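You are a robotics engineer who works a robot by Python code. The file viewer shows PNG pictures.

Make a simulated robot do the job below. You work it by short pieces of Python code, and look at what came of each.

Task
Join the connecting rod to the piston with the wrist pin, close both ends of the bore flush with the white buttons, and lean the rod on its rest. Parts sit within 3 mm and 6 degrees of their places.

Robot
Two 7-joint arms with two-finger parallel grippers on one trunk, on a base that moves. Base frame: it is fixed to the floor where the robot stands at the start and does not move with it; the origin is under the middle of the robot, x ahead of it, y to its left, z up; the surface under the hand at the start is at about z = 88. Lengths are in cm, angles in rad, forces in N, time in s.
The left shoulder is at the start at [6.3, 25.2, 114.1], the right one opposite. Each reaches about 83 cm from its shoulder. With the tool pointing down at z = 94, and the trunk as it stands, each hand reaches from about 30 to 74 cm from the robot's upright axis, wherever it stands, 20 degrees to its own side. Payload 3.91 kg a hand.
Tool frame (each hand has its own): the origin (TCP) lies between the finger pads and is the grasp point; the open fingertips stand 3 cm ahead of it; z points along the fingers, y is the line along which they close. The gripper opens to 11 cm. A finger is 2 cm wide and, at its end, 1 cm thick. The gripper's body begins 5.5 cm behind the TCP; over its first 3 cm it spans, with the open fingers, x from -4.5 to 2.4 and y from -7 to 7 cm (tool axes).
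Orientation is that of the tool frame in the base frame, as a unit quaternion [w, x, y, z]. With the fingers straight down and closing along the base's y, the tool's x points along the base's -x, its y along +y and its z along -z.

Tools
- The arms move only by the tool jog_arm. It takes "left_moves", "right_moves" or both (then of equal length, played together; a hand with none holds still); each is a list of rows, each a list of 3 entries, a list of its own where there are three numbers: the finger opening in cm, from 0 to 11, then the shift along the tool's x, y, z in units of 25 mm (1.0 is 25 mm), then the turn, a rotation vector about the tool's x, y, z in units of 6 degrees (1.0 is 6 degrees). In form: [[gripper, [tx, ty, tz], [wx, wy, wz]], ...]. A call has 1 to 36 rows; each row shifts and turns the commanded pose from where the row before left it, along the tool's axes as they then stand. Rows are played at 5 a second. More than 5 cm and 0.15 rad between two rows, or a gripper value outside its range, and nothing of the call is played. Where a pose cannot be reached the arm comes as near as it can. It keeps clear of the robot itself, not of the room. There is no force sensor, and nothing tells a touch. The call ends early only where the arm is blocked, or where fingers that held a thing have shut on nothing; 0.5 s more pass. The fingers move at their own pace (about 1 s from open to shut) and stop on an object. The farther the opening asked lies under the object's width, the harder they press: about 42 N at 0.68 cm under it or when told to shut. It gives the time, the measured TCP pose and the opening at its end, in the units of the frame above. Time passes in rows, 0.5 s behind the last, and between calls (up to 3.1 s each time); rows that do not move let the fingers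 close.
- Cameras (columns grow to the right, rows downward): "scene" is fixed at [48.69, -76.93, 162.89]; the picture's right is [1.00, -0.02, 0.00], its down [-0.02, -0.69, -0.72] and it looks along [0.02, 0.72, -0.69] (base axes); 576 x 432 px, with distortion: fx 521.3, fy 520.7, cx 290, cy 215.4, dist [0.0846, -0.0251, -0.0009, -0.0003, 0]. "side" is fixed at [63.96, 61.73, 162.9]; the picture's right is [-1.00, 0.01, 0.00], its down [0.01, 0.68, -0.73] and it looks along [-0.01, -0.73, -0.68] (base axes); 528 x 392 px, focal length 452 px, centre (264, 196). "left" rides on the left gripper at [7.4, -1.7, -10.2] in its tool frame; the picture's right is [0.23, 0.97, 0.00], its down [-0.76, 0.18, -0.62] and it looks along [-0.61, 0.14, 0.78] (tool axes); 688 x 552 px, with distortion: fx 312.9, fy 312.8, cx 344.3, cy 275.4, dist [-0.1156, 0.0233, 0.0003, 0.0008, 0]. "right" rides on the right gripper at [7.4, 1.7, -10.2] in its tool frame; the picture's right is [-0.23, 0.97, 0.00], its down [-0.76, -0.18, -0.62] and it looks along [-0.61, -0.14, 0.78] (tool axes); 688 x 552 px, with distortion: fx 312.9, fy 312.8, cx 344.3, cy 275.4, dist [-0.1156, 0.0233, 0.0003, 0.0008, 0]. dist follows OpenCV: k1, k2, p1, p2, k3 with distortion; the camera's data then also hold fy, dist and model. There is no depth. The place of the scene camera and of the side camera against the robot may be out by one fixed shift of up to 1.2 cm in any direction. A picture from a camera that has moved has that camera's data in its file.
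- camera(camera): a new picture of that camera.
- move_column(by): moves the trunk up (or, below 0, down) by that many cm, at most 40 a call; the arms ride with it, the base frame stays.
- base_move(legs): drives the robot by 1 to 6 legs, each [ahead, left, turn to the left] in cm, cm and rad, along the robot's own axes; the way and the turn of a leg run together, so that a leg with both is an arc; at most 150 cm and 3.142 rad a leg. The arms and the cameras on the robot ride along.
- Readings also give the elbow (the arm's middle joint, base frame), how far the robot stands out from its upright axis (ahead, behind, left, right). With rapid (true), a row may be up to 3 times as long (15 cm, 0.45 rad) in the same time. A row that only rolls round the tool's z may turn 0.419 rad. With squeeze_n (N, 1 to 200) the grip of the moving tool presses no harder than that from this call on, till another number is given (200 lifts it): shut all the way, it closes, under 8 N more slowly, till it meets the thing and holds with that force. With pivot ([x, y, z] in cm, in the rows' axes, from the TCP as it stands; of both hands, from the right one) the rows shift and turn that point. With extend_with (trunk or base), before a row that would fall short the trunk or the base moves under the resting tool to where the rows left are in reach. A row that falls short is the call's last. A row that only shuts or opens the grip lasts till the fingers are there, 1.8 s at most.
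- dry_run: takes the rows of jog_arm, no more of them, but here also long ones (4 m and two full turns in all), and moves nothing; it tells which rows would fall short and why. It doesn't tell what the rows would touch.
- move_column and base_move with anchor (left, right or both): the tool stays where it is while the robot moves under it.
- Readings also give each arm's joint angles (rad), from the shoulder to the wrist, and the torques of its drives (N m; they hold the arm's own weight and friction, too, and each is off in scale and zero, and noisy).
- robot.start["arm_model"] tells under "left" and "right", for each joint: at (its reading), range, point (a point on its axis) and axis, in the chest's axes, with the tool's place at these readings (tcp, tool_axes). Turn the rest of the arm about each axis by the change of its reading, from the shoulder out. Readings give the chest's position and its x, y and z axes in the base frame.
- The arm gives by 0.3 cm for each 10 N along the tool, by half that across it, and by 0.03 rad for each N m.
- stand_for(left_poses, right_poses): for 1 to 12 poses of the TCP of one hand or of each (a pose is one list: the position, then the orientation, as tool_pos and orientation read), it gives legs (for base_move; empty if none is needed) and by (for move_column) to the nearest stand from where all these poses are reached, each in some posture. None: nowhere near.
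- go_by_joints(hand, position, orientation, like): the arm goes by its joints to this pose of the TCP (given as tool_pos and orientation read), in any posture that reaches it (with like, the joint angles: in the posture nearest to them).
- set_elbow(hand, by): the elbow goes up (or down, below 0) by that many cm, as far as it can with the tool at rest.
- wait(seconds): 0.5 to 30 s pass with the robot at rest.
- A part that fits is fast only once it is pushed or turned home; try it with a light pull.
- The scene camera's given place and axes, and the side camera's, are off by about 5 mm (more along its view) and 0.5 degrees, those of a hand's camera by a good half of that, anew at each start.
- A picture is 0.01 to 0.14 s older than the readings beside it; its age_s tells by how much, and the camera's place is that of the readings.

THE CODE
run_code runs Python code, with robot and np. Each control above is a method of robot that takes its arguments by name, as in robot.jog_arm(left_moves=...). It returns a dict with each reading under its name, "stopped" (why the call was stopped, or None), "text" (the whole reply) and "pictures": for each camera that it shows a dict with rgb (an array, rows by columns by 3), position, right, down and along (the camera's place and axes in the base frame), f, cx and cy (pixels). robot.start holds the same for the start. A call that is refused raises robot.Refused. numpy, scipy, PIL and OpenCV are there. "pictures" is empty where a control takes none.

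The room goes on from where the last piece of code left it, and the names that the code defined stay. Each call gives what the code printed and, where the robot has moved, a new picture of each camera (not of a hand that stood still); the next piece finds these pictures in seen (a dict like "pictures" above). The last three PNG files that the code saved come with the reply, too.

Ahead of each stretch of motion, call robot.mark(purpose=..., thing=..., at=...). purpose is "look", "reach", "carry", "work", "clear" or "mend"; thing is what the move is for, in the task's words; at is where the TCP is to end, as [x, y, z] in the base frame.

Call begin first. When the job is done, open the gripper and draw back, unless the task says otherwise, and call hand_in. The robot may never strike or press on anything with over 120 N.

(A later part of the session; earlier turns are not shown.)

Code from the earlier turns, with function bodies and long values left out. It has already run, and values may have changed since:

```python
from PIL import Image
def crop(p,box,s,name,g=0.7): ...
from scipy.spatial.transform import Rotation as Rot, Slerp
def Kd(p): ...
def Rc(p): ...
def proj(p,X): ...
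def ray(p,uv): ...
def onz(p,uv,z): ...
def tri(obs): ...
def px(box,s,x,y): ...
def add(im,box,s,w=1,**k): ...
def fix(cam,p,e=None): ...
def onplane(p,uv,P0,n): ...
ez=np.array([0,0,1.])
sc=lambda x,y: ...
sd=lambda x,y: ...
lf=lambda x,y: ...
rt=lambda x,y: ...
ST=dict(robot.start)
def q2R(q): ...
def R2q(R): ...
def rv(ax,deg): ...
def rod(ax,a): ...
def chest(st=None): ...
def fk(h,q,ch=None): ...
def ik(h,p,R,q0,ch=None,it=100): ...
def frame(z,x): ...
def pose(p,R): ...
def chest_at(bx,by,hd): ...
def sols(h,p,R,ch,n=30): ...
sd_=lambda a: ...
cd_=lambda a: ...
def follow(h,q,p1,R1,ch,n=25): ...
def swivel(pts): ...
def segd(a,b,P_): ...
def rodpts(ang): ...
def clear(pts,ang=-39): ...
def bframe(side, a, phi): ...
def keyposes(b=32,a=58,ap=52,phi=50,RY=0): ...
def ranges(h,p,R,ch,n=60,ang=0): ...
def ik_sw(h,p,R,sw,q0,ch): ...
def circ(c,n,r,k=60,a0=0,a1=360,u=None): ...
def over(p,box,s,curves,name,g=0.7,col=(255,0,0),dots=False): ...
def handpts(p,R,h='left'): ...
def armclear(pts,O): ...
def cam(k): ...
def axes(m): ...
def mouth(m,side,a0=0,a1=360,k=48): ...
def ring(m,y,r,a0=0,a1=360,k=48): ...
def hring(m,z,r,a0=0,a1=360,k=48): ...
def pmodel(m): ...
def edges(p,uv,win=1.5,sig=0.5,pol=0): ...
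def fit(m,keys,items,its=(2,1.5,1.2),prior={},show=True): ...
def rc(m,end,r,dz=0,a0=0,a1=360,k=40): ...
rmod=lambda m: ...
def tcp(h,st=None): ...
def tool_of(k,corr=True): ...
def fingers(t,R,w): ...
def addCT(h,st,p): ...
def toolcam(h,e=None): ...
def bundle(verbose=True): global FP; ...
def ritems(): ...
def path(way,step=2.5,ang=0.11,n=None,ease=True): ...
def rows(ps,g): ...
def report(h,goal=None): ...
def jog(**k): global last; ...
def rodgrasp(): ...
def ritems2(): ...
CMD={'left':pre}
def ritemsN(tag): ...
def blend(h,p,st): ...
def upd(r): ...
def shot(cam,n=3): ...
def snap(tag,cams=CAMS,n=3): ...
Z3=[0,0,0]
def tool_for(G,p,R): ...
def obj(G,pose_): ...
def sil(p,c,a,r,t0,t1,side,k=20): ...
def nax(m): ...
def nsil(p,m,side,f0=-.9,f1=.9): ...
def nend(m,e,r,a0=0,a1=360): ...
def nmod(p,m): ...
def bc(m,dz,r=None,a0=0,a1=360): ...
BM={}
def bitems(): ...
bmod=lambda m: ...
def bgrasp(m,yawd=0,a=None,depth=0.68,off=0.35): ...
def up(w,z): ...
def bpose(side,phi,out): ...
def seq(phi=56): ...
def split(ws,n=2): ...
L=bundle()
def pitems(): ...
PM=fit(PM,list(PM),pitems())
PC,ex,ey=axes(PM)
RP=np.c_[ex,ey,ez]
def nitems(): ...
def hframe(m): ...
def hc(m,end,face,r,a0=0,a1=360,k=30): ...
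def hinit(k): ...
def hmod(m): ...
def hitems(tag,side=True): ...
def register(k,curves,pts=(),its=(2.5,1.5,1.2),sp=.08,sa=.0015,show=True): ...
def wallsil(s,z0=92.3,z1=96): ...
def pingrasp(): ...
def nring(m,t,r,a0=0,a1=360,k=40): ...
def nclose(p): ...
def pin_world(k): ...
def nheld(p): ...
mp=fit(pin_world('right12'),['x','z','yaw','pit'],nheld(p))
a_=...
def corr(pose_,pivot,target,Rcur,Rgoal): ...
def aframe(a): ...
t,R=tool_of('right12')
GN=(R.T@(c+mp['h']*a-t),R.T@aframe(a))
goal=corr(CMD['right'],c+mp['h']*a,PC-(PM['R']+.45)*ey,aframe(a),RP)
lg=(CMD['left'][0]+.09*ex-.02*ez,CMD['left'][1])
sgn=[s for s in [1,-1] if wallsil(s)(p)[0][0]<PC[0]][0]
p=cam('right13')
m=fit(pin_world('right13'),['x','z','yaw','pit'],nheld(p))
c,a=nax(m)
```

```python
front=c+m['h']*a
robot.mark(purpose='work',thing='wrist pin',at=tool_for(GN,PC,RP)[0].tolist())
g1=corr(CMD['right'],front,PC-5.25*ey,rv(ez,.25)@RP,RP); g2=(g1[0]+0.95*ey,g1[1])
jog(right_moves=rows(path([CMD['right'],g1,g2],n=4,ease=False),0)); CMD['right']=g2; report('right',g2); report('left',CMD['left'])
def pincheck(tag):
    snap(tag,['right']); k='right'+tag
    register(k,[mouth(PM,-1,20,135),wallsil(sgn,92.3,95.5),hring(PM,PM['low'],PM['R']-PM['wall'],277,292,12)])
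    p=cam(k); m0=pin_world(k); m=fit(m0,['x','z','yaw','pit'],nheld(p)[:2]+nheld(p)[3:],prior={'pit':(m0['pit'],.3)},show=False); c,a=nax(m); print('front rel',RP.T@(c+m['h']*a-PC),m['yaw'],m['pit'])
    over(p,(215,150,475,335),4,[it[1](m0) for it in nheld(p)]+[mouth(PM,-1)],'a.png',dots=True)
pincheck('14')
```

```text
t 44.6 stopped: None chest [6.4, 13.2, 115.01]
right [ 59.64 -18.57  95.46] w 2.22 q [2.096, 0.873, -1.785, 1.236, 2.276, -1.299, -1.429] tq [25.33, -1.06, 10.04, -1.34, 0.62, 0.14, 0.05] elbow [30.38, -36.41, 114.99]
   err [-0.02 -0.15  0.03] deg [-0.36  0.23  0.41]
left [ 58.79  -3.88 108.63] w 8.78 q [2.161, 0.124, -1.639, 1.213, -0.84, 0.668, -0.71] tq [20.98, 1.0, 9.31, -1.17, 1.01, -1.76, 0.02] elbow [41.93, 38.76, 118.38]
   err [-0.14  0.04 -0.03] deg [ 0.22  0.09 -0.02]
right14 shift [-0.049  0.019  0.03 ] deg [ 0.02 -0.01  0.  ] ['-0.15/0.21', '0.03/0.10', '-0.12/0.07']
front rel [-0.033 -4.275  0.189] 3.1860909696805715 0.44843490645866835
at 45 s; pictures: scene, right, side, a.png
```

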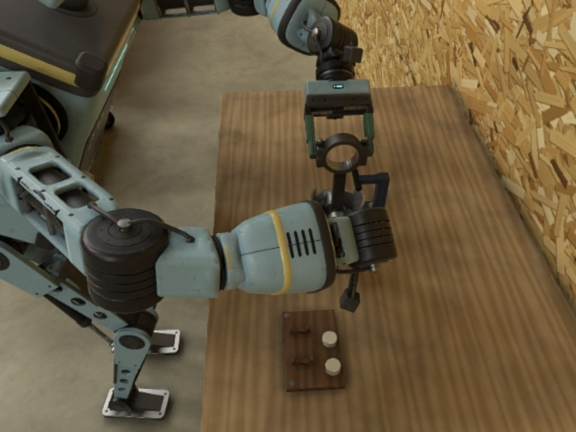

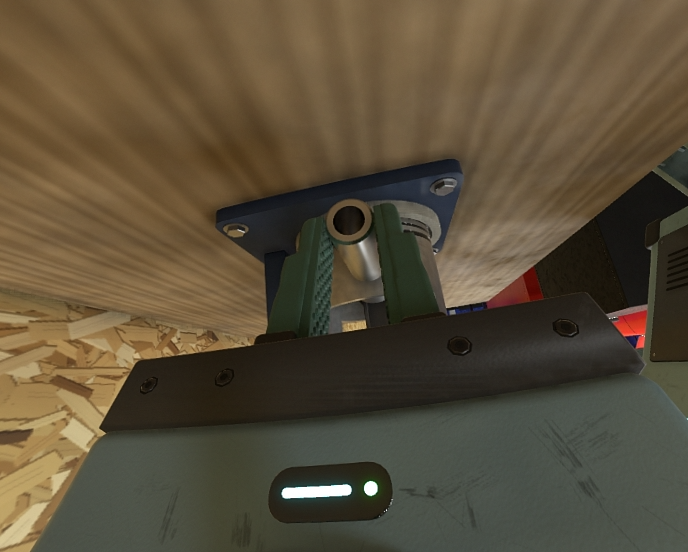

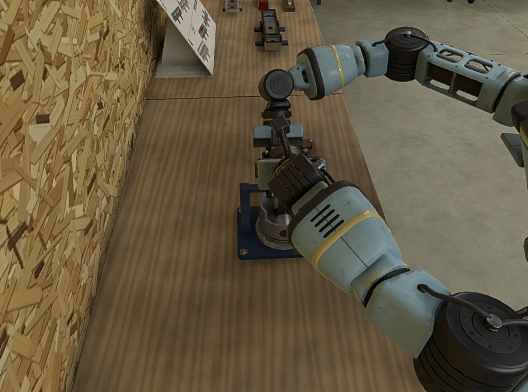

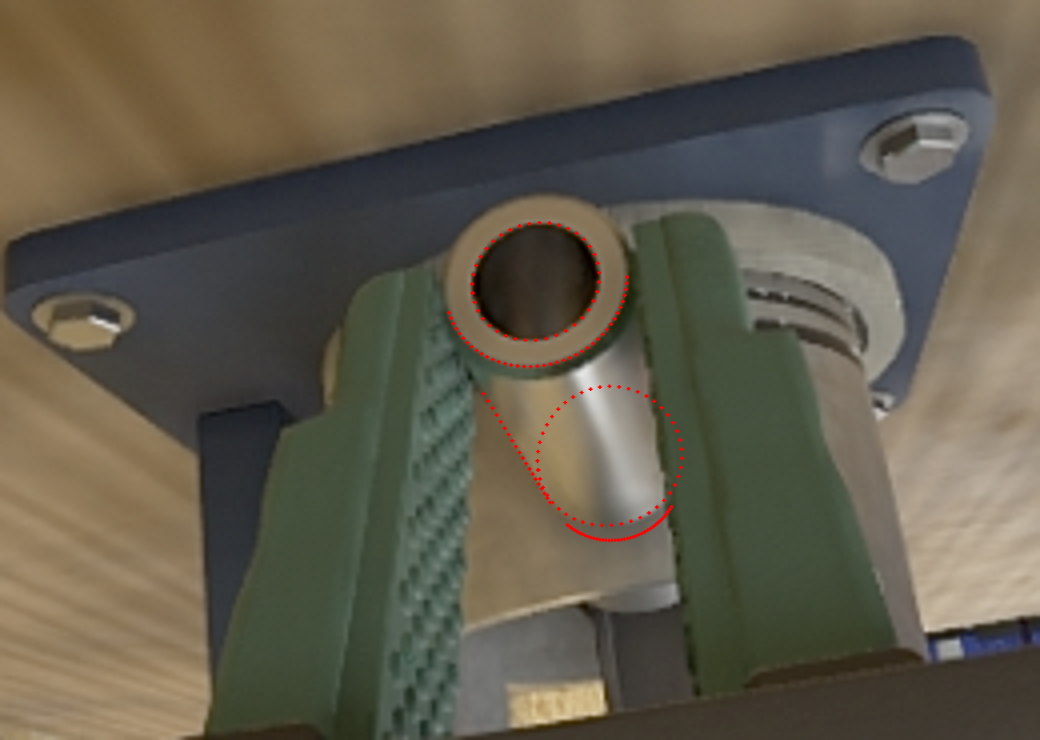

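```python
g1=corr(CMD['right'],PC-4.8*ey,PC-3.8*ey-.03*ez,rv(ez,.3)@RP,RP); g2=(g1[0]+2.75*ey,g1[1])
jog(right_moves=rows(path([CMD['right'],g1,g2],n=9),0)); CMD['right']=g2; report('right',g2); report('left',CMD['left'])
snap('15',['right','left']); p=cam('right15'); m0=pin_world('right15'); c,a=nax(m0); print(RP.T@(c+m0['h']*a-PC),m0['yaw'],m0['pit'])
over(p,(185,100,515,335),4,[it[1](m0) for it in nheld(p)[:2]]+[mouth(PM,-1)],'a.png',dots=True)
Image.fromarray(np.vstack([over(cam('left'+k),(250,260,385,335),8,[],None) for k in ['11','15']])).save('b.png')
```

```text
t 46.6 stopped: None chest [6.41, 13.21, 115.01]
right [ 59.38 -14.74  95.35] w 2.22 q [2.093, 0.85, -1.772, 1.323, 2.244, -1.234, -1.323] tq [25.61, -0.93, 10.03, -0.64, 0.52, 0.28, 0.08] elbow [31.11, -35.84, 114.9]
   err [-0.07 -0.07 -0.05] deg [-0.39  0.2   0.28]
left [ 58.8   -3.88 108.63] w 8.78 q [2.162, 0.122, -1.639, 1.213, -0.84, 0.668, -0.71] tq [21.19, 1.11, 9.64, -0.86, 1.03, -1.76, 0.03] elbow [41.93, 38.76, 118.38]
   err [-0.13  0.04 -0.03] deg [ 0.22  0.09 -0.02]
[ 0.013 -0.475 -0.066] 2.3695014797580582 -0.11942404916079644
at 47 s; pictures: scene, right, side, a.png, b.png
```

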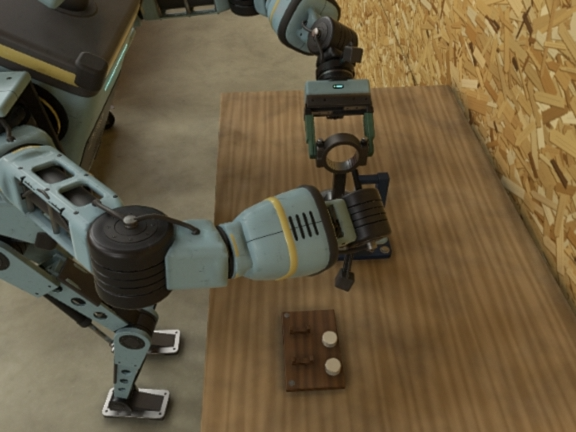

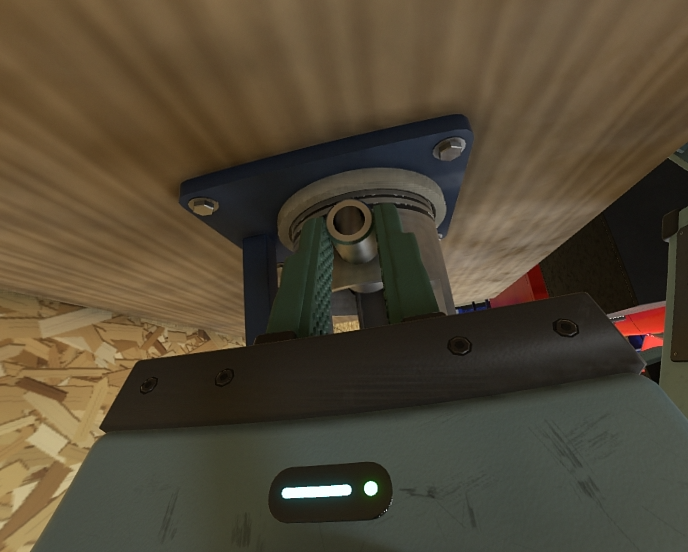

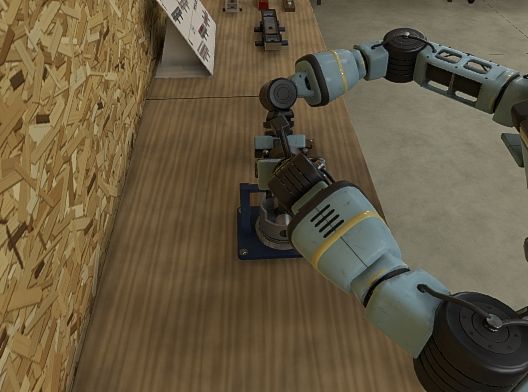

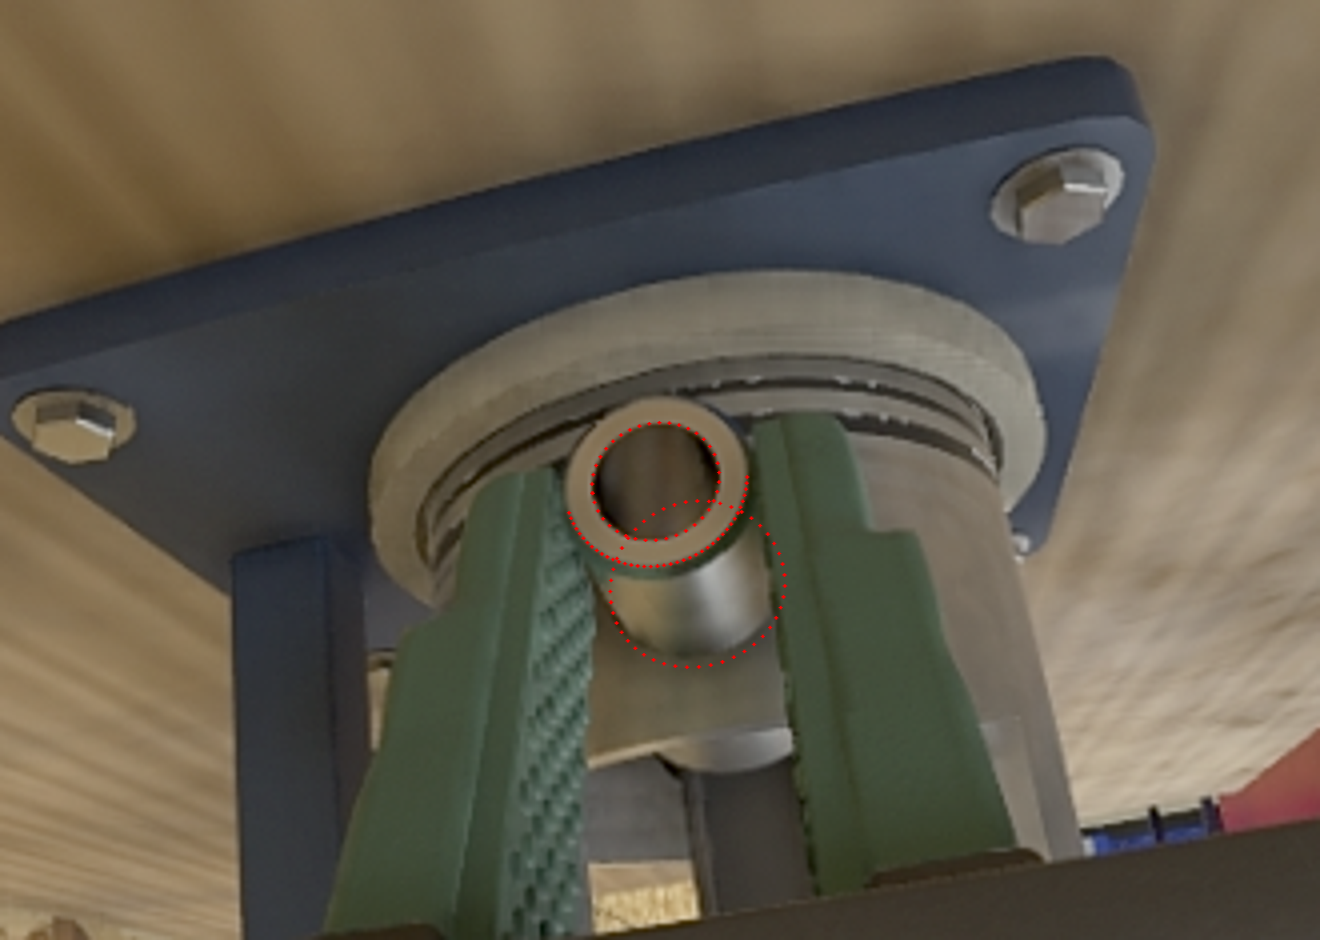

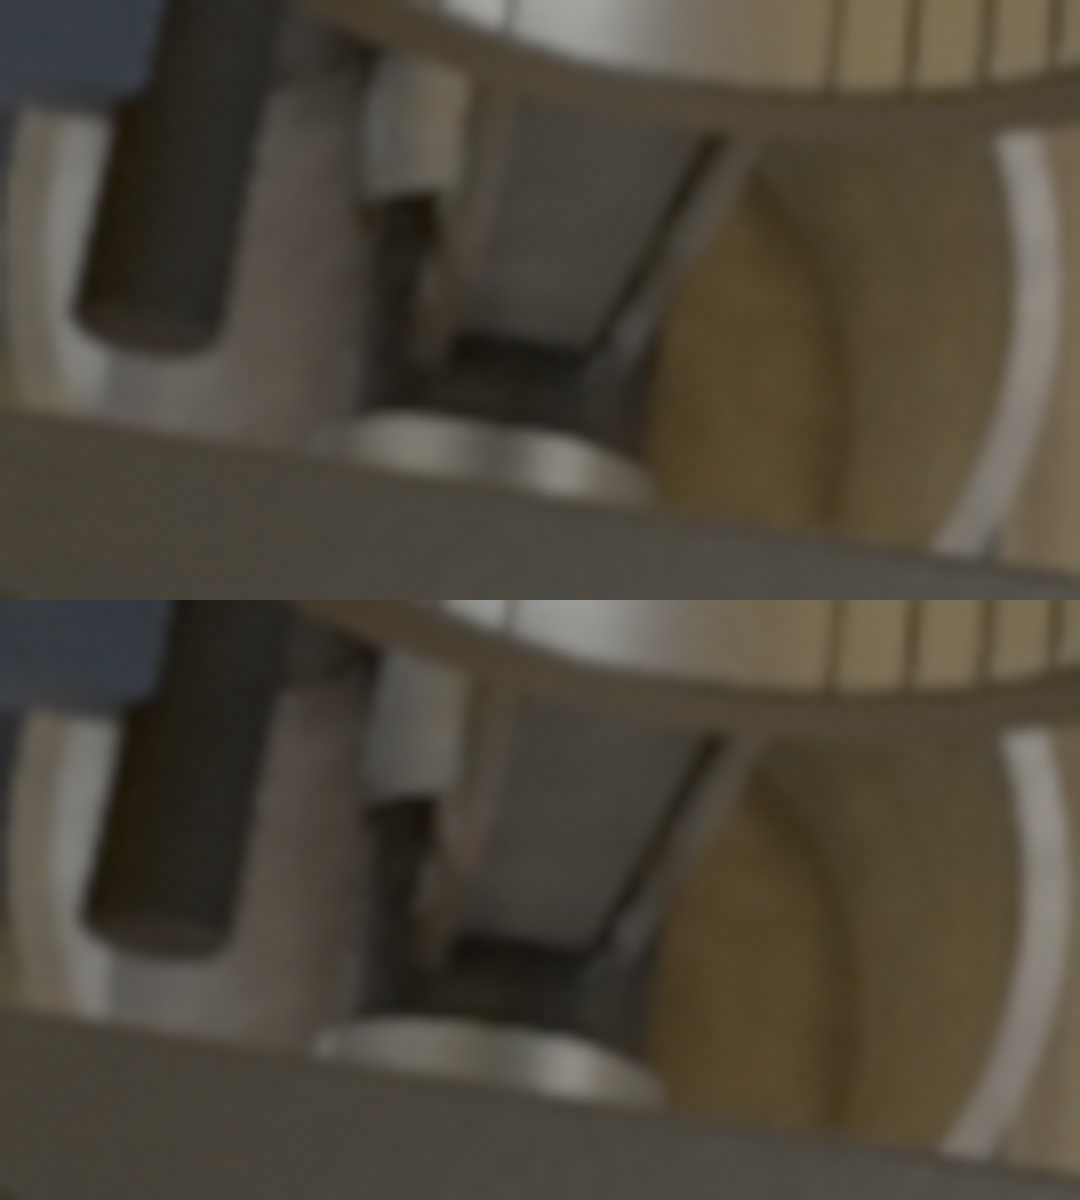

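```python
c0=CMD['right']; R=c0[1]
w=[c0,(c0[0]+.35*ey,R),(c0[0]+.65*ey,R),(c0[0]+.65*ey,R)]
rr=rows(w,[0,0,3.2])
back=(c0[0]+(.65-2.75)*ey-.5*ez,R)
rr+=rows(path([w[-1],back],n=3,ease=False),3.2)+[[0,Z3,Z3]]
robot.mark(purpose='work',thing='wrist pin',at=(back[0]+3.3*ey).tolist())
jog(right_moves=rr); CMD['right']=back; report('right',back); report('left',CMD['left'])
snap('16',['right','left']); t,R=tool_of('right16'); print('edge rel',RP.T@(t+R@[-1,0,3]-PC))
p=cam('right16'); over(p,(185,100,515,335),4,[mouth(PM,-1),ring(PM,.17-7.63,1.03)],'a.png',dots=True)
```

```text
t 49.1 stopped: None chest [6.33, 13.09, 115.1]
right [ 59.59 -16.96  94.91] w 0.02 q [2.086, 0.867, -1.782, 1.281, 2.26, -1.255, -1.384] tq [25.04, -0.11, 9.01, -0.76, 0.39, 0.13, 0.07] elbow [30.51, -36.1, 114.67]
   err [ 0.05 -0.19  0.01] deg [-0.39  0.2   0.28]
left [ 58.79  -3.88 108.63] w 8.78 q [2.161, 0.122, -1.641, 1.213, -0.84, 0.668, -0.712] tq [21.05, 1.15, 9.34, -1.1, 1.06, -1.78, 0.02] elbow [41.93, 38.76, 118.38]
   err [-0.14  0.04 -0.03] deg [ 0.04  0.05 -0.09]
edge rel [ 0.078 -8.083 -0.11 ]
at 49 s; pictures: scene, right, side, a.png
```

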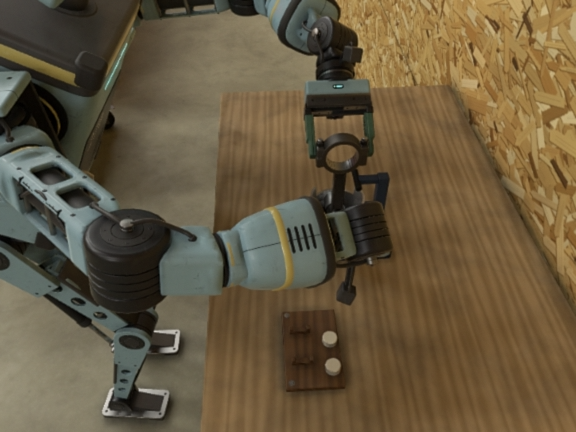

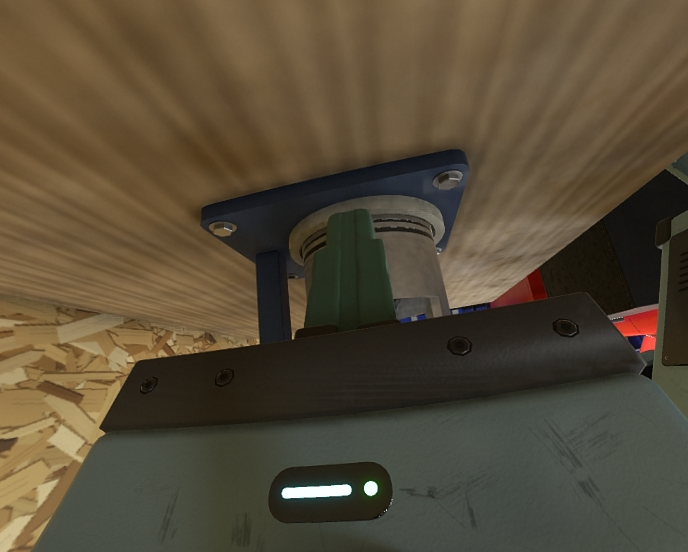

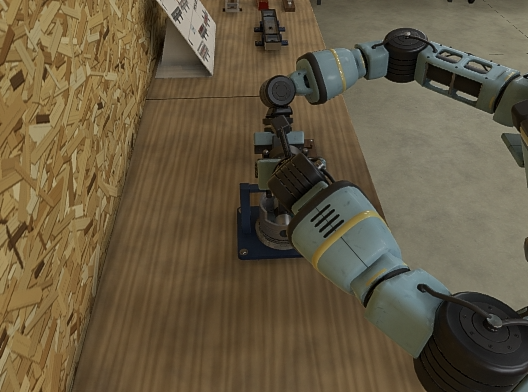

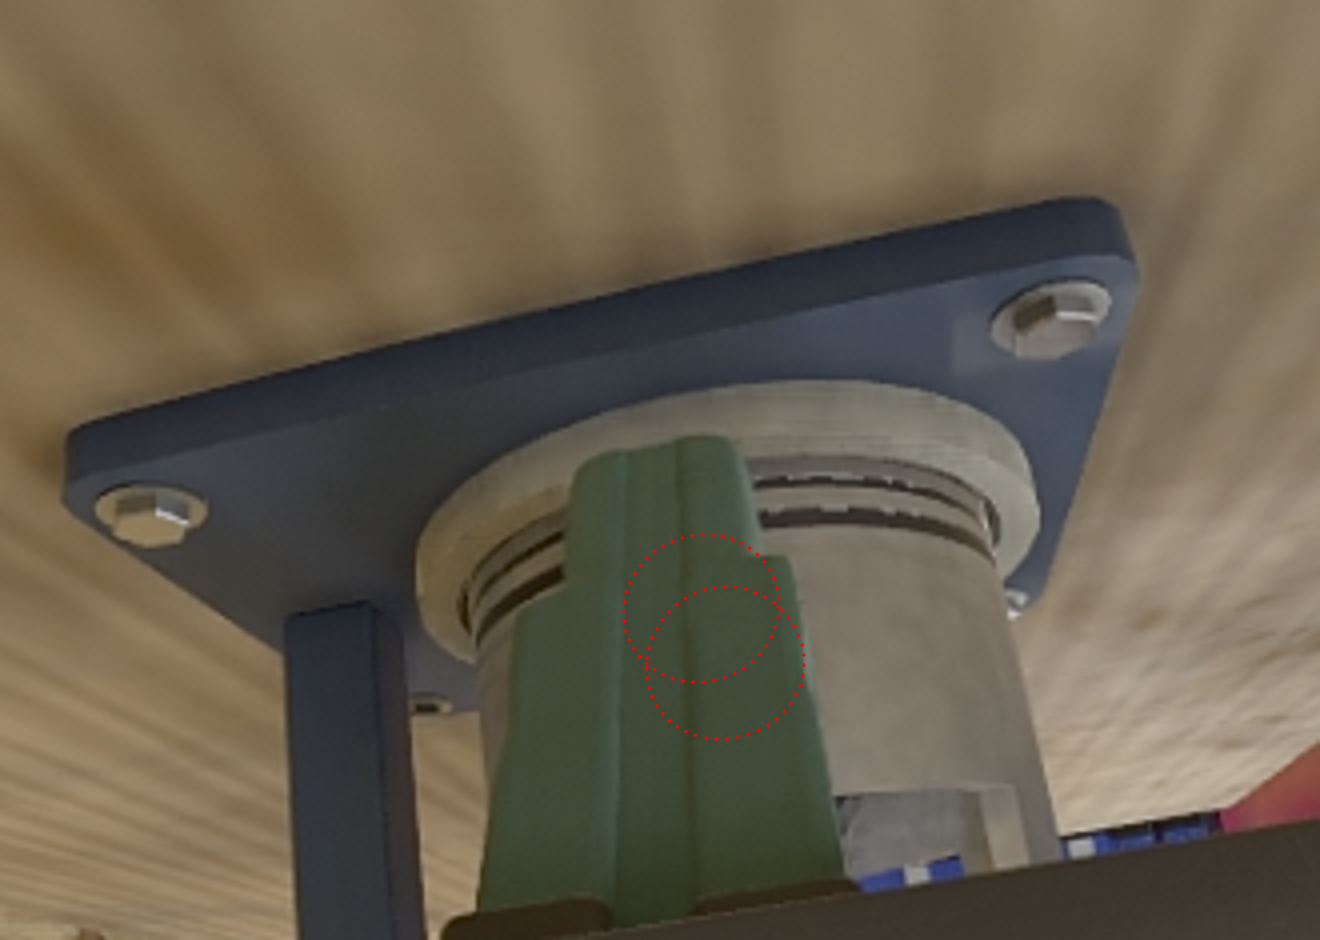

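```python
c0=CMD['right']; g=(c0[0]+2.2*ey-.04*ex,c0[1])
jog(right_moves=rows(path([c0,g],n=6),0)); CMD['right']=g; report('right',g); report('left',CMD['left'])
t,R=tcp('right'); print('edge rel',RP.T@(t+R@[-1,0,3]-PC))
if (t-g[0])@ey>-.35 and abs(ST['right_joint torques'][5])<1.0:
    g=(g[0]+1.1*ey,g[1]); jog(right_moves=rows(path([CMD['right'],g],n=4),0)); CMD['right']=g; report('right',g); report('left',CMD['left'])
    t,R=tcp('right'); print('edge rel',RP.T@(t+R@[-1,0,3]-PC))
```

```text
t 50.7 stopped: None chest [6.34, 13.08, 115.1]
right [ 59.38 -14.68  94.89] w 0.02 q [2.082, 0.848, -1.773, 1.321, 2.243, -1.222, -1.33] tq [25.42, -0.12, 9.32, -0.24, 0.41, 0.24, 0.11] elbow [30.69, -35.67, 114.98]
   err [-0.03 -0.11 -0.01] deg [-0.36  0.07  0.15]
left [ 58.79  -3.89 108.63] w 8.78 q [2.161, 0.122, -1.641, 1.213, -0.84, 0.668, -0.712] tq [20.91, 1.03, 9.68, -0.89, 1.05, -1.77, 0.06] elbow [41.93, 38.76, 118.38]
   err [-0.14  0.03 -0.03] deg [ 0.04  0.05 -0.09]
edge rel [ 0.028 -5.93  -0.095]
t 51.9 stopped: None chest [6.28, 13.15, 114.94]
right [ 59.4  -13.49  94.84] w 0.02 q [2.108, 0.836, -1.808, 1.342, 2.258, -1.192, -1.314] tq [24.28, -1.21, 9.66, -1.22, 0.44, 0.06, 0.0] elbow [31.25, -35.44, 115.23]
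   err [ 0.04 -0.02 -0.06] deg [-0.36  0.07  0.15]
left [ 58.78  -3.88 108.65] w 8.78 q [2.164, 0.124, -1.639, 1.213, -0.84, 0.67, -0.71] tq [20.76, 1.18, 9.79, -0.66, 1.07, -1.77, 0.03] elbow [41.87, 38.34, 118.19]
   err [-0.15  0.04 -0.01] deg [-0.03 -0.03 -0.05]
edge rel [ 0.1   -4.742 -0.145]
at 52 s; pictures: scene, right, side
```

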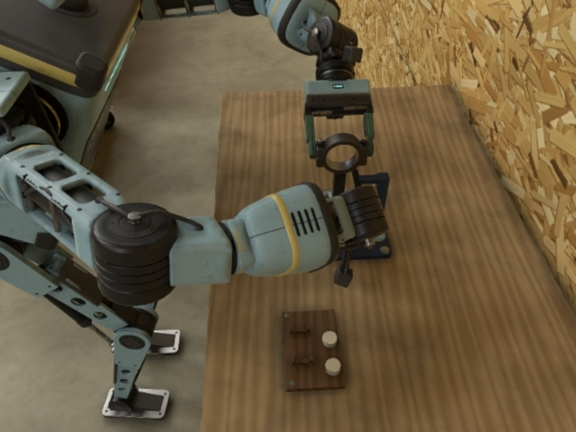

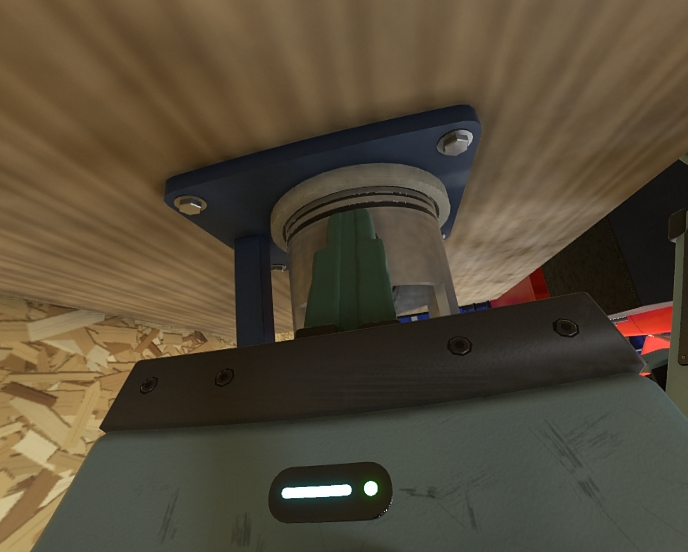

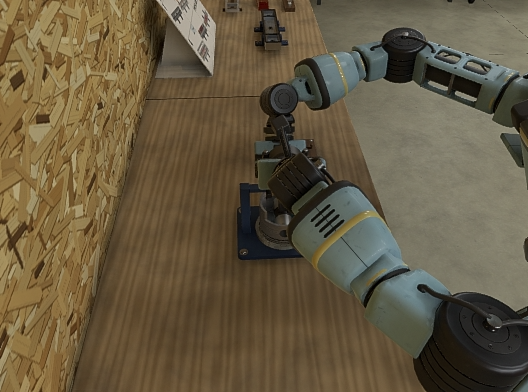

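```python
add('right11',(180,95),5,w=.6,G=(989,250),T1=(1083,140),T4=(42,402),U1=(360,640))
L=bundle(False)
def bclose(p,m0):
    v=p['position']-np.array([m0['x'],m0['y'],m0['z']]); a=np.degrees(np.arctan2(v[1],v[0]))
    bs=lambda m,s:sil(p,np.array([m['x'],m['y'],m['z']]),ez,m['r'],-m['h']+.25,-.25,s,12)
    it=[(p,lambda m:bc(m,0,m['r']-m['ch'],a+130,a+230)),(p,lambda m:bc(m,-m['h']+m['ch'],None,a-60,a+60))]
    if v[2]/np.linalg.norm(v)<.8: it+=[(p,lambda m:bs(m,1)),(p,lambda m:bs(m,-1))]
    return it
for u in ['U1','U2']:
    m0=dict(x=L[u][0],y=L[u][1],z=L[u][2],r=1.16,h=1.27,ch=.1)
    BM[u]=fit(m0,list('xyzrh'),bclose(cam('right9'),m0)+(bclose(cam('right11'),m0) if u=='U1' else [])+[(cam('right1'),lambda m:bc(m,-m['ch'],None,-60,100))])
over(cam('right11'),(215,180,290,245),14,[it[1](BM['U1']) for it in bclose(cam('right11'),BM['U1'])],'a.png',dots=True)
print(L['T3'],L['T4'])
b1=bgrasp(BM['U1'],-25,55,.62,.22); c0=CMD['right']
pre=up(b1,3.0); Rm=Slerp([0,1],Rot.from_matrix([c0[1],b1[1]]))
ps=path([c0,(c0[0]-1.5*ey,c0[1]),(np.array([57,-25,97.5]),Rm(.5).as_matrix()),pre]); print(len(ps),np.degrees(Rot.from_matrix(b1[1]@c0[1].T).magnitude()))
print(robot.dry_run(right_moves=rows(ps+[b1],3.8))['text'])
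q=np.array(ST['right_joint angles']); O=np.r_[rodpts(0),handpts(*CMD['left']),hring(PM,97.5,5.1,0,360,12)]
for w in ps[1::3]+[b1]:
    q,e=ik('right',*w,q); pts=fk('right',q)[2]; print(q.round(2),pts[3].round(0),pts[5].round(0),handpts(*w,'right')[:32,2].min().round(1),armclear(pts,O).round(1),np.linalg.norm(handpts(*w,'right')[:32,None]-O,axis=2).min().round(1))
```

```text
scene [ 0.057  1.25  -0.159] [-0.398 -0.046 -0.333]
side [0.302 0.189 0.58 ] [ 0.005 -0.14  -0.007]
left [0.084 0.166 0.117] [ 0.093 -0.036  0.147]
right [-0.376 -0.038 -0.111] [-0.104 -0.188 -0.163]
FP [0.976 5.638 3.008] {'right9': [-0.01, 0.01, 0.04]}
rms 0.195 fing 0.22 [('left0', 'T1', array([-0.5, -0.7])), ('right1', 'U1', array([0.2, 0.7]))]
{'x': 56.204, 'y': -36.483, 'z': 90.404, 'r': 1.167, 'h': 1.215}
 res ['0.12/0.13', '-0.06/0.10', '0.05/0.10', '0.16/0.13', '-0.06/0.13', '0.05/0.11', '0.06/0.11', '-0.08/0.14', '-0.19/0.20']
{'x': 56.108, 'y': -31.585, 'z': 90.322, 'r': 1.175, 'h': 1.203}
 res ['0.01/0.11', '0.00/0.14', '0.03/0.21', '-0.07/0.19', '-0.08/0.19']
[ 57.252 -25.399  89.032] [ 57.851 -39.273  89.102]
22 105.82649687021511
every row is in reach
[ 2.1   0.84 -1.8   1.33  2.27 -1.2  -1.33] [ 31. -36. 115.] [ 60. -25. 110.] 94.9 13.2 5.2
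[ 2.18  0.89 -1.85  1.38  2.1  -1.23 -1.41] [ 30. -37. 117.] [ 59. -26. 112.] 95.9 14.3 7.1
[ 2.28  0.95 -1.92  1.53  1.87 -1.22 -1.44] [ 28. -38. 118.] [ 56. -26. 115.] 97.7 13.8 8.5
[ 2.37  1.02 -1.98  1.7   1.61 -1.21 -1.46] [ 26. -40. 120.] [ 53. -25. 116.] 98.8 13.5 8.6
[ 2.42  1.11 -2.05  1.84  1.32 -1.18 -1.5 ] [ 23. -41. 119.] [ 49. -25. 115.] 98.7 13.9 9.1
[ 2.44  1.22 -2.12  1.97  0.98 -1.14 -1.55] [ 20. -43. 118.] [ 45. -26. 112.] 97.5 15.0 11.3
[ 2.41  1.34 -2.2   2.05  0.6  -1.05 -1.59] [ 17. -44. 116.] [ 42. -28. 108.] 95.5 17.9 15.1
[ 2.32  1.35 -2.24  2.03  0.37 -0.98 -1.5 ] [ 16. -44. 115.] [ 41. -29. 103.] 91.8 18.5 16.8
at 52 s; pictures: scene, side, a.png
```

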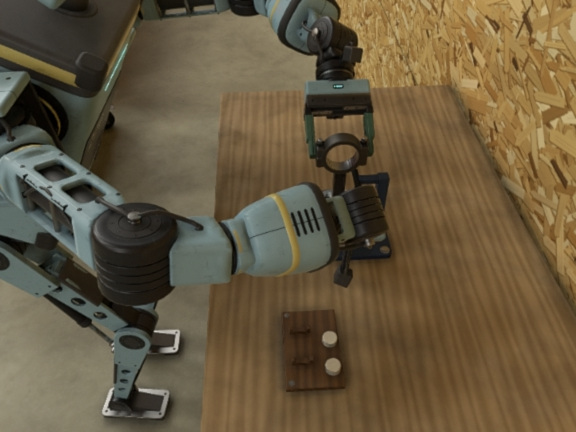

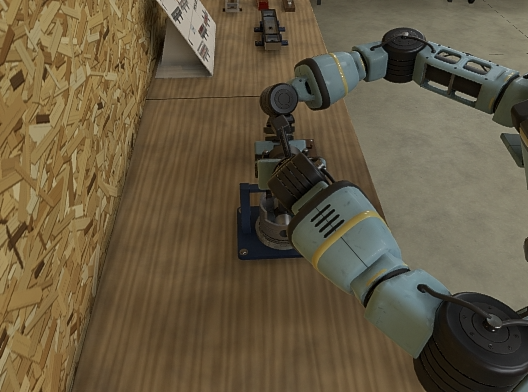

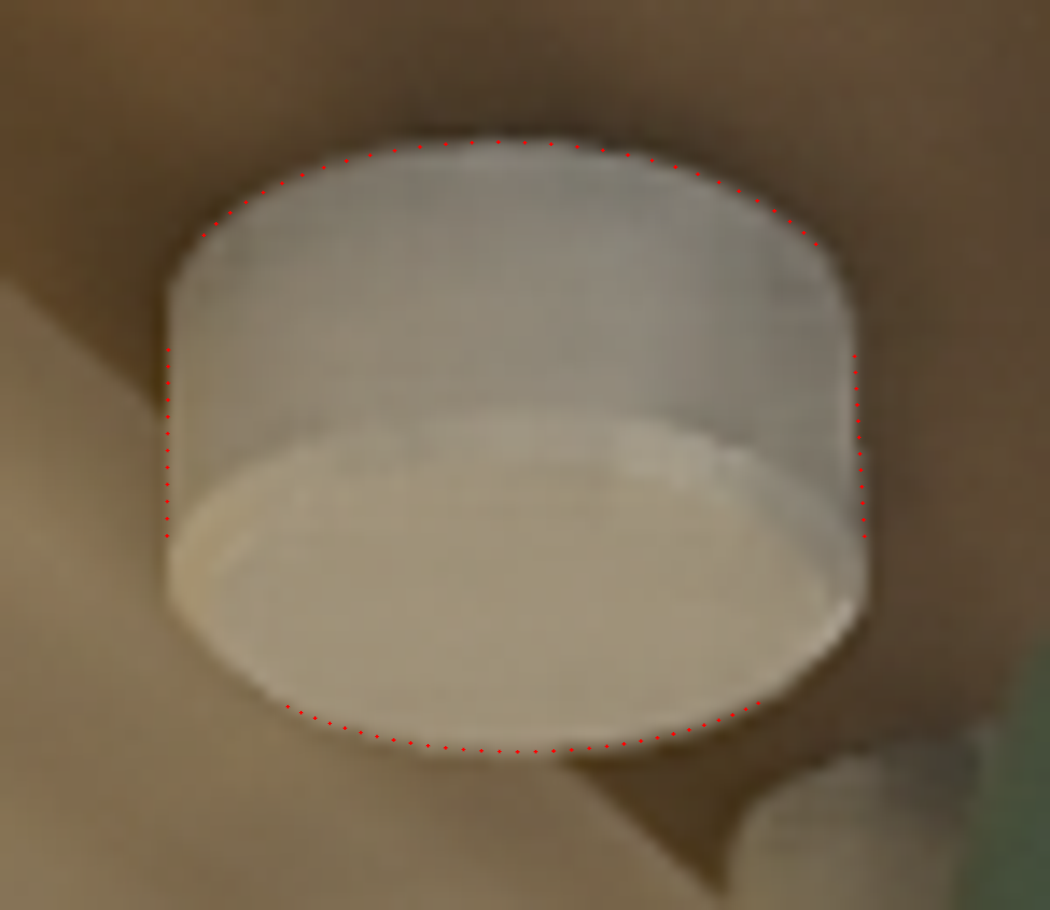

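```python
pre=up(b1,1.8)
ps=path([c0,(c0[0]-1.5*ey,c0[1]),(np.array([57,-25,97.]),Rm(.5).as_matrix()),pre])
robot.mark(purpose='reach',thing='first white button',at=b1[0].tolist())
g=np.full(len(ps)-1,3.6); g[:3]=0
jog(right_moves=rows(ps,g)); CMD['right']=pre; report('right',pre); report('left',CMD['left'])
snap('17')
def bmod(m): return [bc(m,0,m['r']-m['ch']),bc(m,-m['ch']),bc(m,-m['h']+m['ch'])]
for u in BM: BM[u]['ch']=.13
p=cam('right17'); over(p,(220,140,520,340),4,bmod(BM['U1'])+bmod(BM['U2'])+[L[k][None] for k in ['T3','T4']],'a.png',dots=True)
over(cam('scene17'),(300,160,380,260),10,[mouth(PM,-1)],'b.png',dots=True)
```

```text
t 56.4 stopped: None chest [6.27, 13.14, 114.94]
right [ 54.63 -35.65  94.06] w 3.60 q [2.288, 1.377, -2.147, 2.054, 0.424, -1.007, -1.578] tq [14.2, -4.02, 9.11, 0.13, -0.49, -0.13, 0.06] elbow [15.38, -44.79, 114.88]
   err [-0.07  0.13 -0.06] deg [-0.28  0.15 -0.17]
left [ 58.78  -3.88 108.64] w 8.78 q [2.164, 0.124, -1.639, 1.213, -0.841, 0.668, -0.71] tq [21.04, 0.65, 9.58, -0.64, 1.03, -1.8, 0.07] elbow [41.87, 38.34, 118.19]
   err [-0.15  0.04 -0.02] deg [-0.03 -0.03 -0.05]
at 56 s; pictures: scene, right, side, a.png, b.png
```

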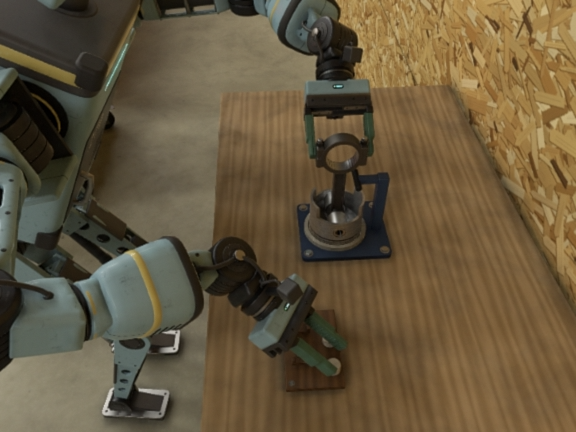

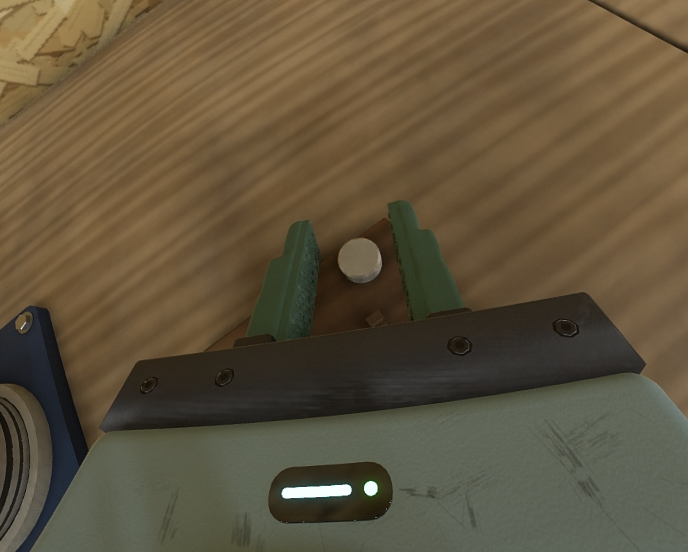

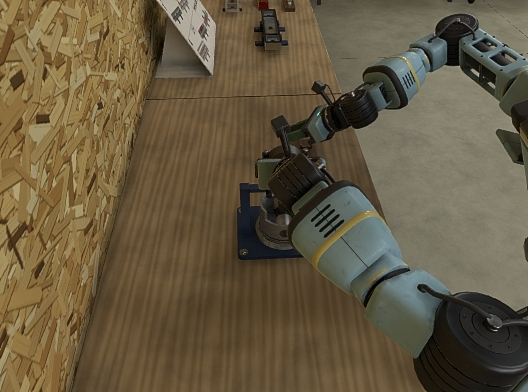

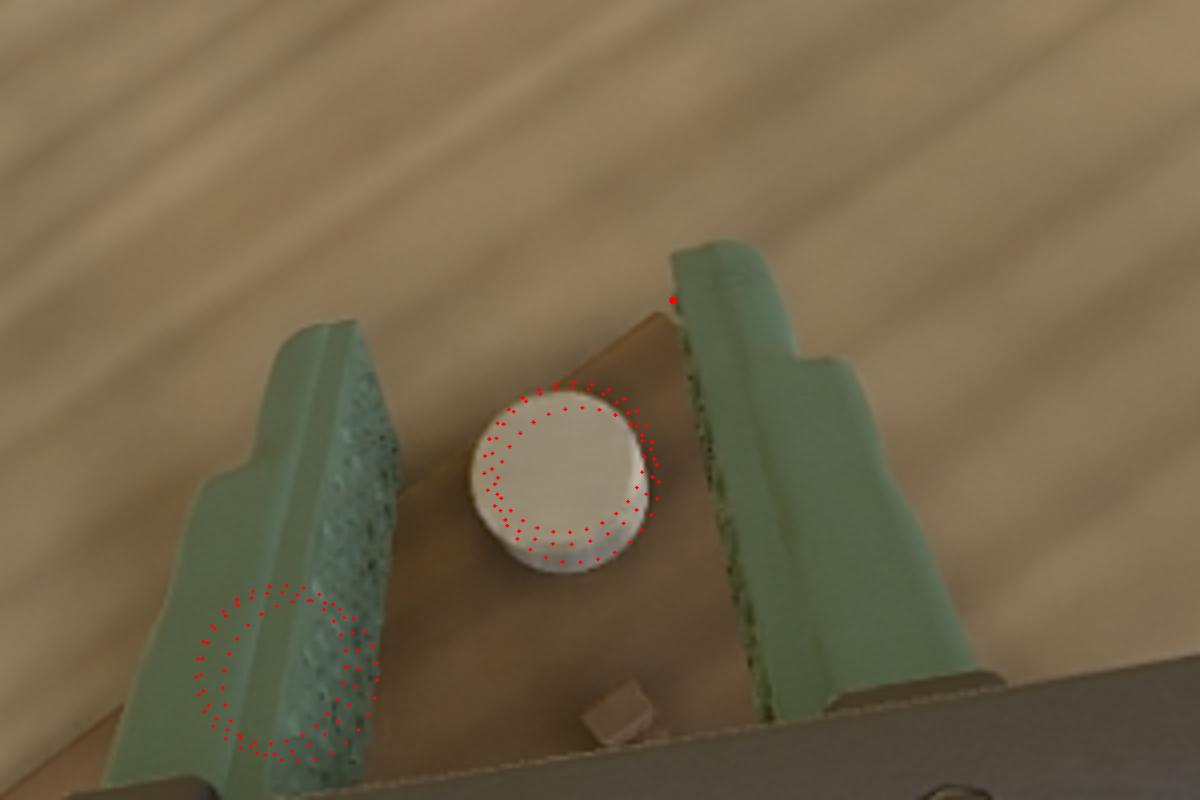

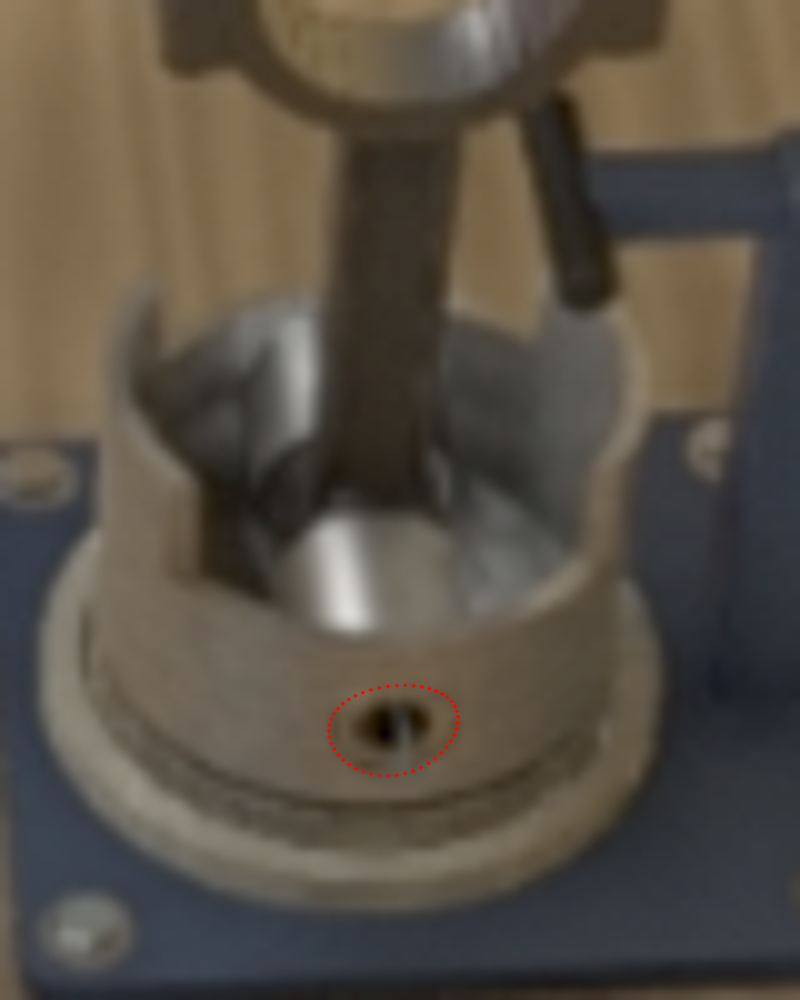

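```python
def btop(p,m0):
    v=p['position']-np.array([m0['x'],m0['y'],m0['z']]); a=np.degrees(np.arctan2(v[1],v[0]))
    return [(p,lambda m:bc(m,-m['ch'],None,a+75,a+285)),(p,lambda m:bc(m,-m['h']+m['ch'],None,a-55,a+55))]
m=fit(BM['U1'],['x','y'],btop(p,BM['U1']),its=(5,3,1.5))
mr=fit(m,['x','y','r'],btop(p,m),its=(1.5,1))
mz=fit(m,['x','y','z'],btop(p,m),its=(1.5,1))
t,R=tool_of('right17'); print(t,fk('right',ST['right_joint angles'])[0],'corner',t+R@[-1,0,3])
def fbox(t,R,w):
    cs=[]
    for s in [-1,1]:
        cs+=[np.array([[1,s*w/2,0],[1,s*w/2,3],[-1,s*w/2,3],[-1,s*w/2,0]])*[.976,1,1],np.array([[1,s*(w/2+.9),1],[1,s*(w/2+.9),3],[-1,s*(w/2+.9),3],[-1,s*(w/2+.9),1]])*[.976,1,1]]
    return [t+c@R.T for c in cs]
over(cam('scene17'),(300,320,360,385),16,fbox(t,R,3.8)+[(c,(0,255,0)) for c in bmod(BM['U1'])[1:]],'a.png')
over(cam('left17'),(335,70,435,160),10,fbox(t,R,3.8)+[(c,(0,255,0)) for c in bmod(BM['U1'])[1:]+bmod(BM['U2'])[1:]],'b.png')
```

```text
{'x': 56.177, 'y': -36.271}
 res ['-0.17/0.12', '-0.09/0.09']
{'x': 56.18, 'y': -36.272, 'r': 1.176}
 res ['-0.00/0.10', '0.01/0.09']
{'x': 56.141, 'y': -36.265, 'z': 90.513}
 res ['-0.01/0.10', '0.01/0.09']
[ 54.634 -35.628  94.079] [ 54.624 -35.73   94.138] corner [ 56.338 -36.432  91.54 ]
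at 56 s; pictures: a.png, b.png
```

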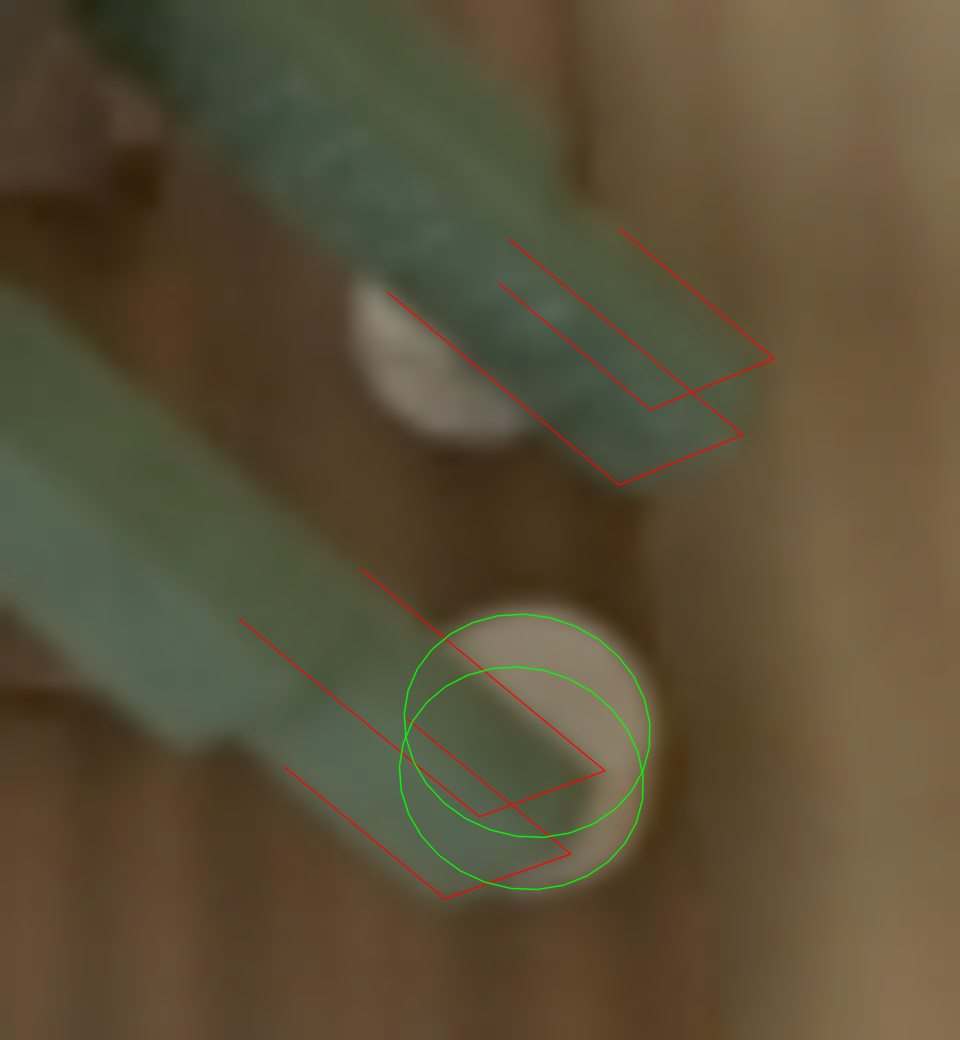

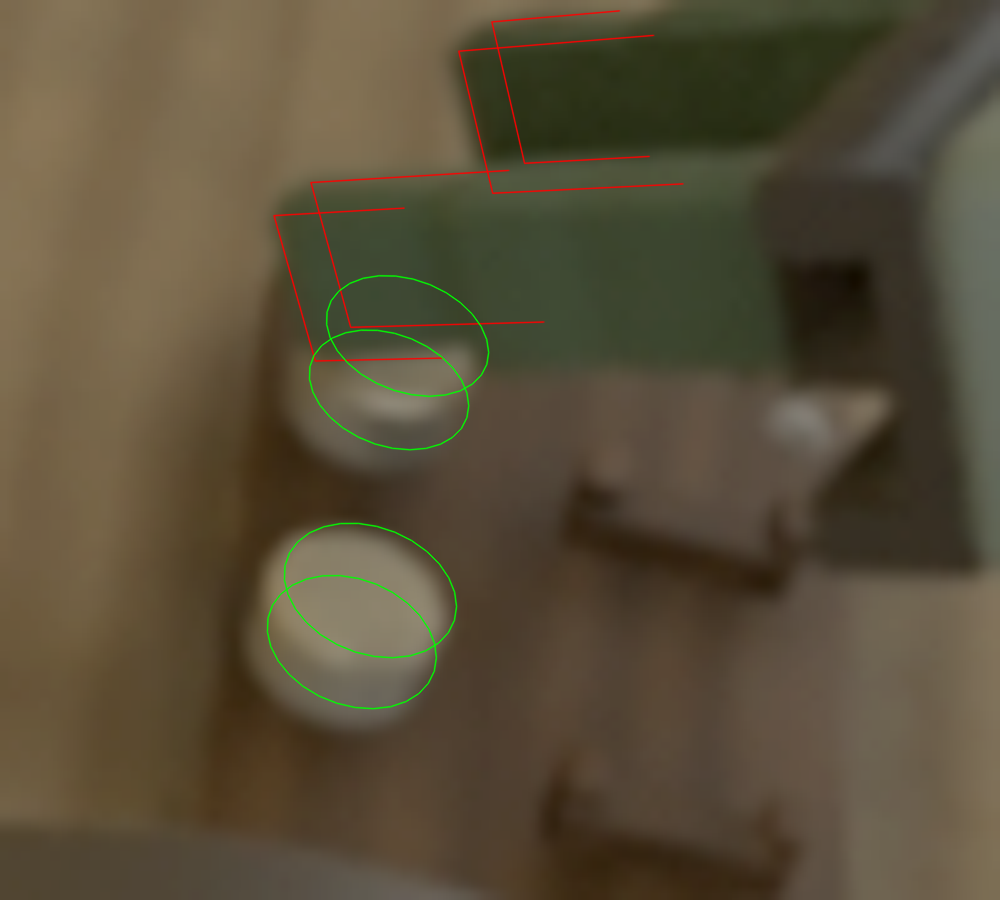

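```python
mm=dict(m,z=90.42); tgt=bgrasp(mm,-25,55,.6,.22)
g=(CMD['right'][0]+(tgt[0]+tgt[1]@[-1,0,3])-(t+R@[-1,0,3]),CMD['right'][1])
jog(right_moves=rows(path([CMD['right'],g],n=4),3.6)); CMD['right']=g; report('right',g)
snap('18',['right','left','scene']); p=cam('right18')
m=fit(dict(mm,z=90.4),['x','y'],btop(p,mm),its=(5,3,1.5)); mr=fit(m,['x','y','r'],btop(p,m),its=(1.5,1))
t,R=tool_of('right18'); Zy=rv(ez,-25); print('corner rel',Zy.T@(t+R@[-1,0,3]-[m['x'],m['y'],m['z']]),np.degrees(Rot.from_matrix(R@tgt[1].T).as_rotvec()))
over(p,(270,185,430,310),7,bmod(m),'a.png',dots=True); over(cam('left18'),(335,70,435,160),10,[],'b.png'); over(cam('scene18'),(300,325,360,390),14,[],'c.png')
```

```text
t 57.5 stopped: None chest [6.29, 13.15, 114.94]
right [ 54.81 -35.78  92.45] w 3.60 q [2.244, 1.36, -2.154, 2.033, 0.377, -0.99, -1.529] tq [14.66, -3.23, 9.2, 0.43, -0.45, -0.04, 0.04] elbow [16.19, -44.49, 114.41]
   err [ 0.08 -0.07  0.05] deg [-0.24  0.14 -0.02]
{'x': 56.175, 'y': -36.195}
 res ['-0.21/0.16', '-0.12/0.13']
{'x': 56.179, 'y': -36.196, 'r': 1.176}
 res ['0.01/0.14', '-0.00/0.13']
corner rel [ 0.314 -0.04  -0.526] [-0.231  0.168  0.176]
at 58 s; pictures: scene, right, side, a.png, b.png, c.png
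```

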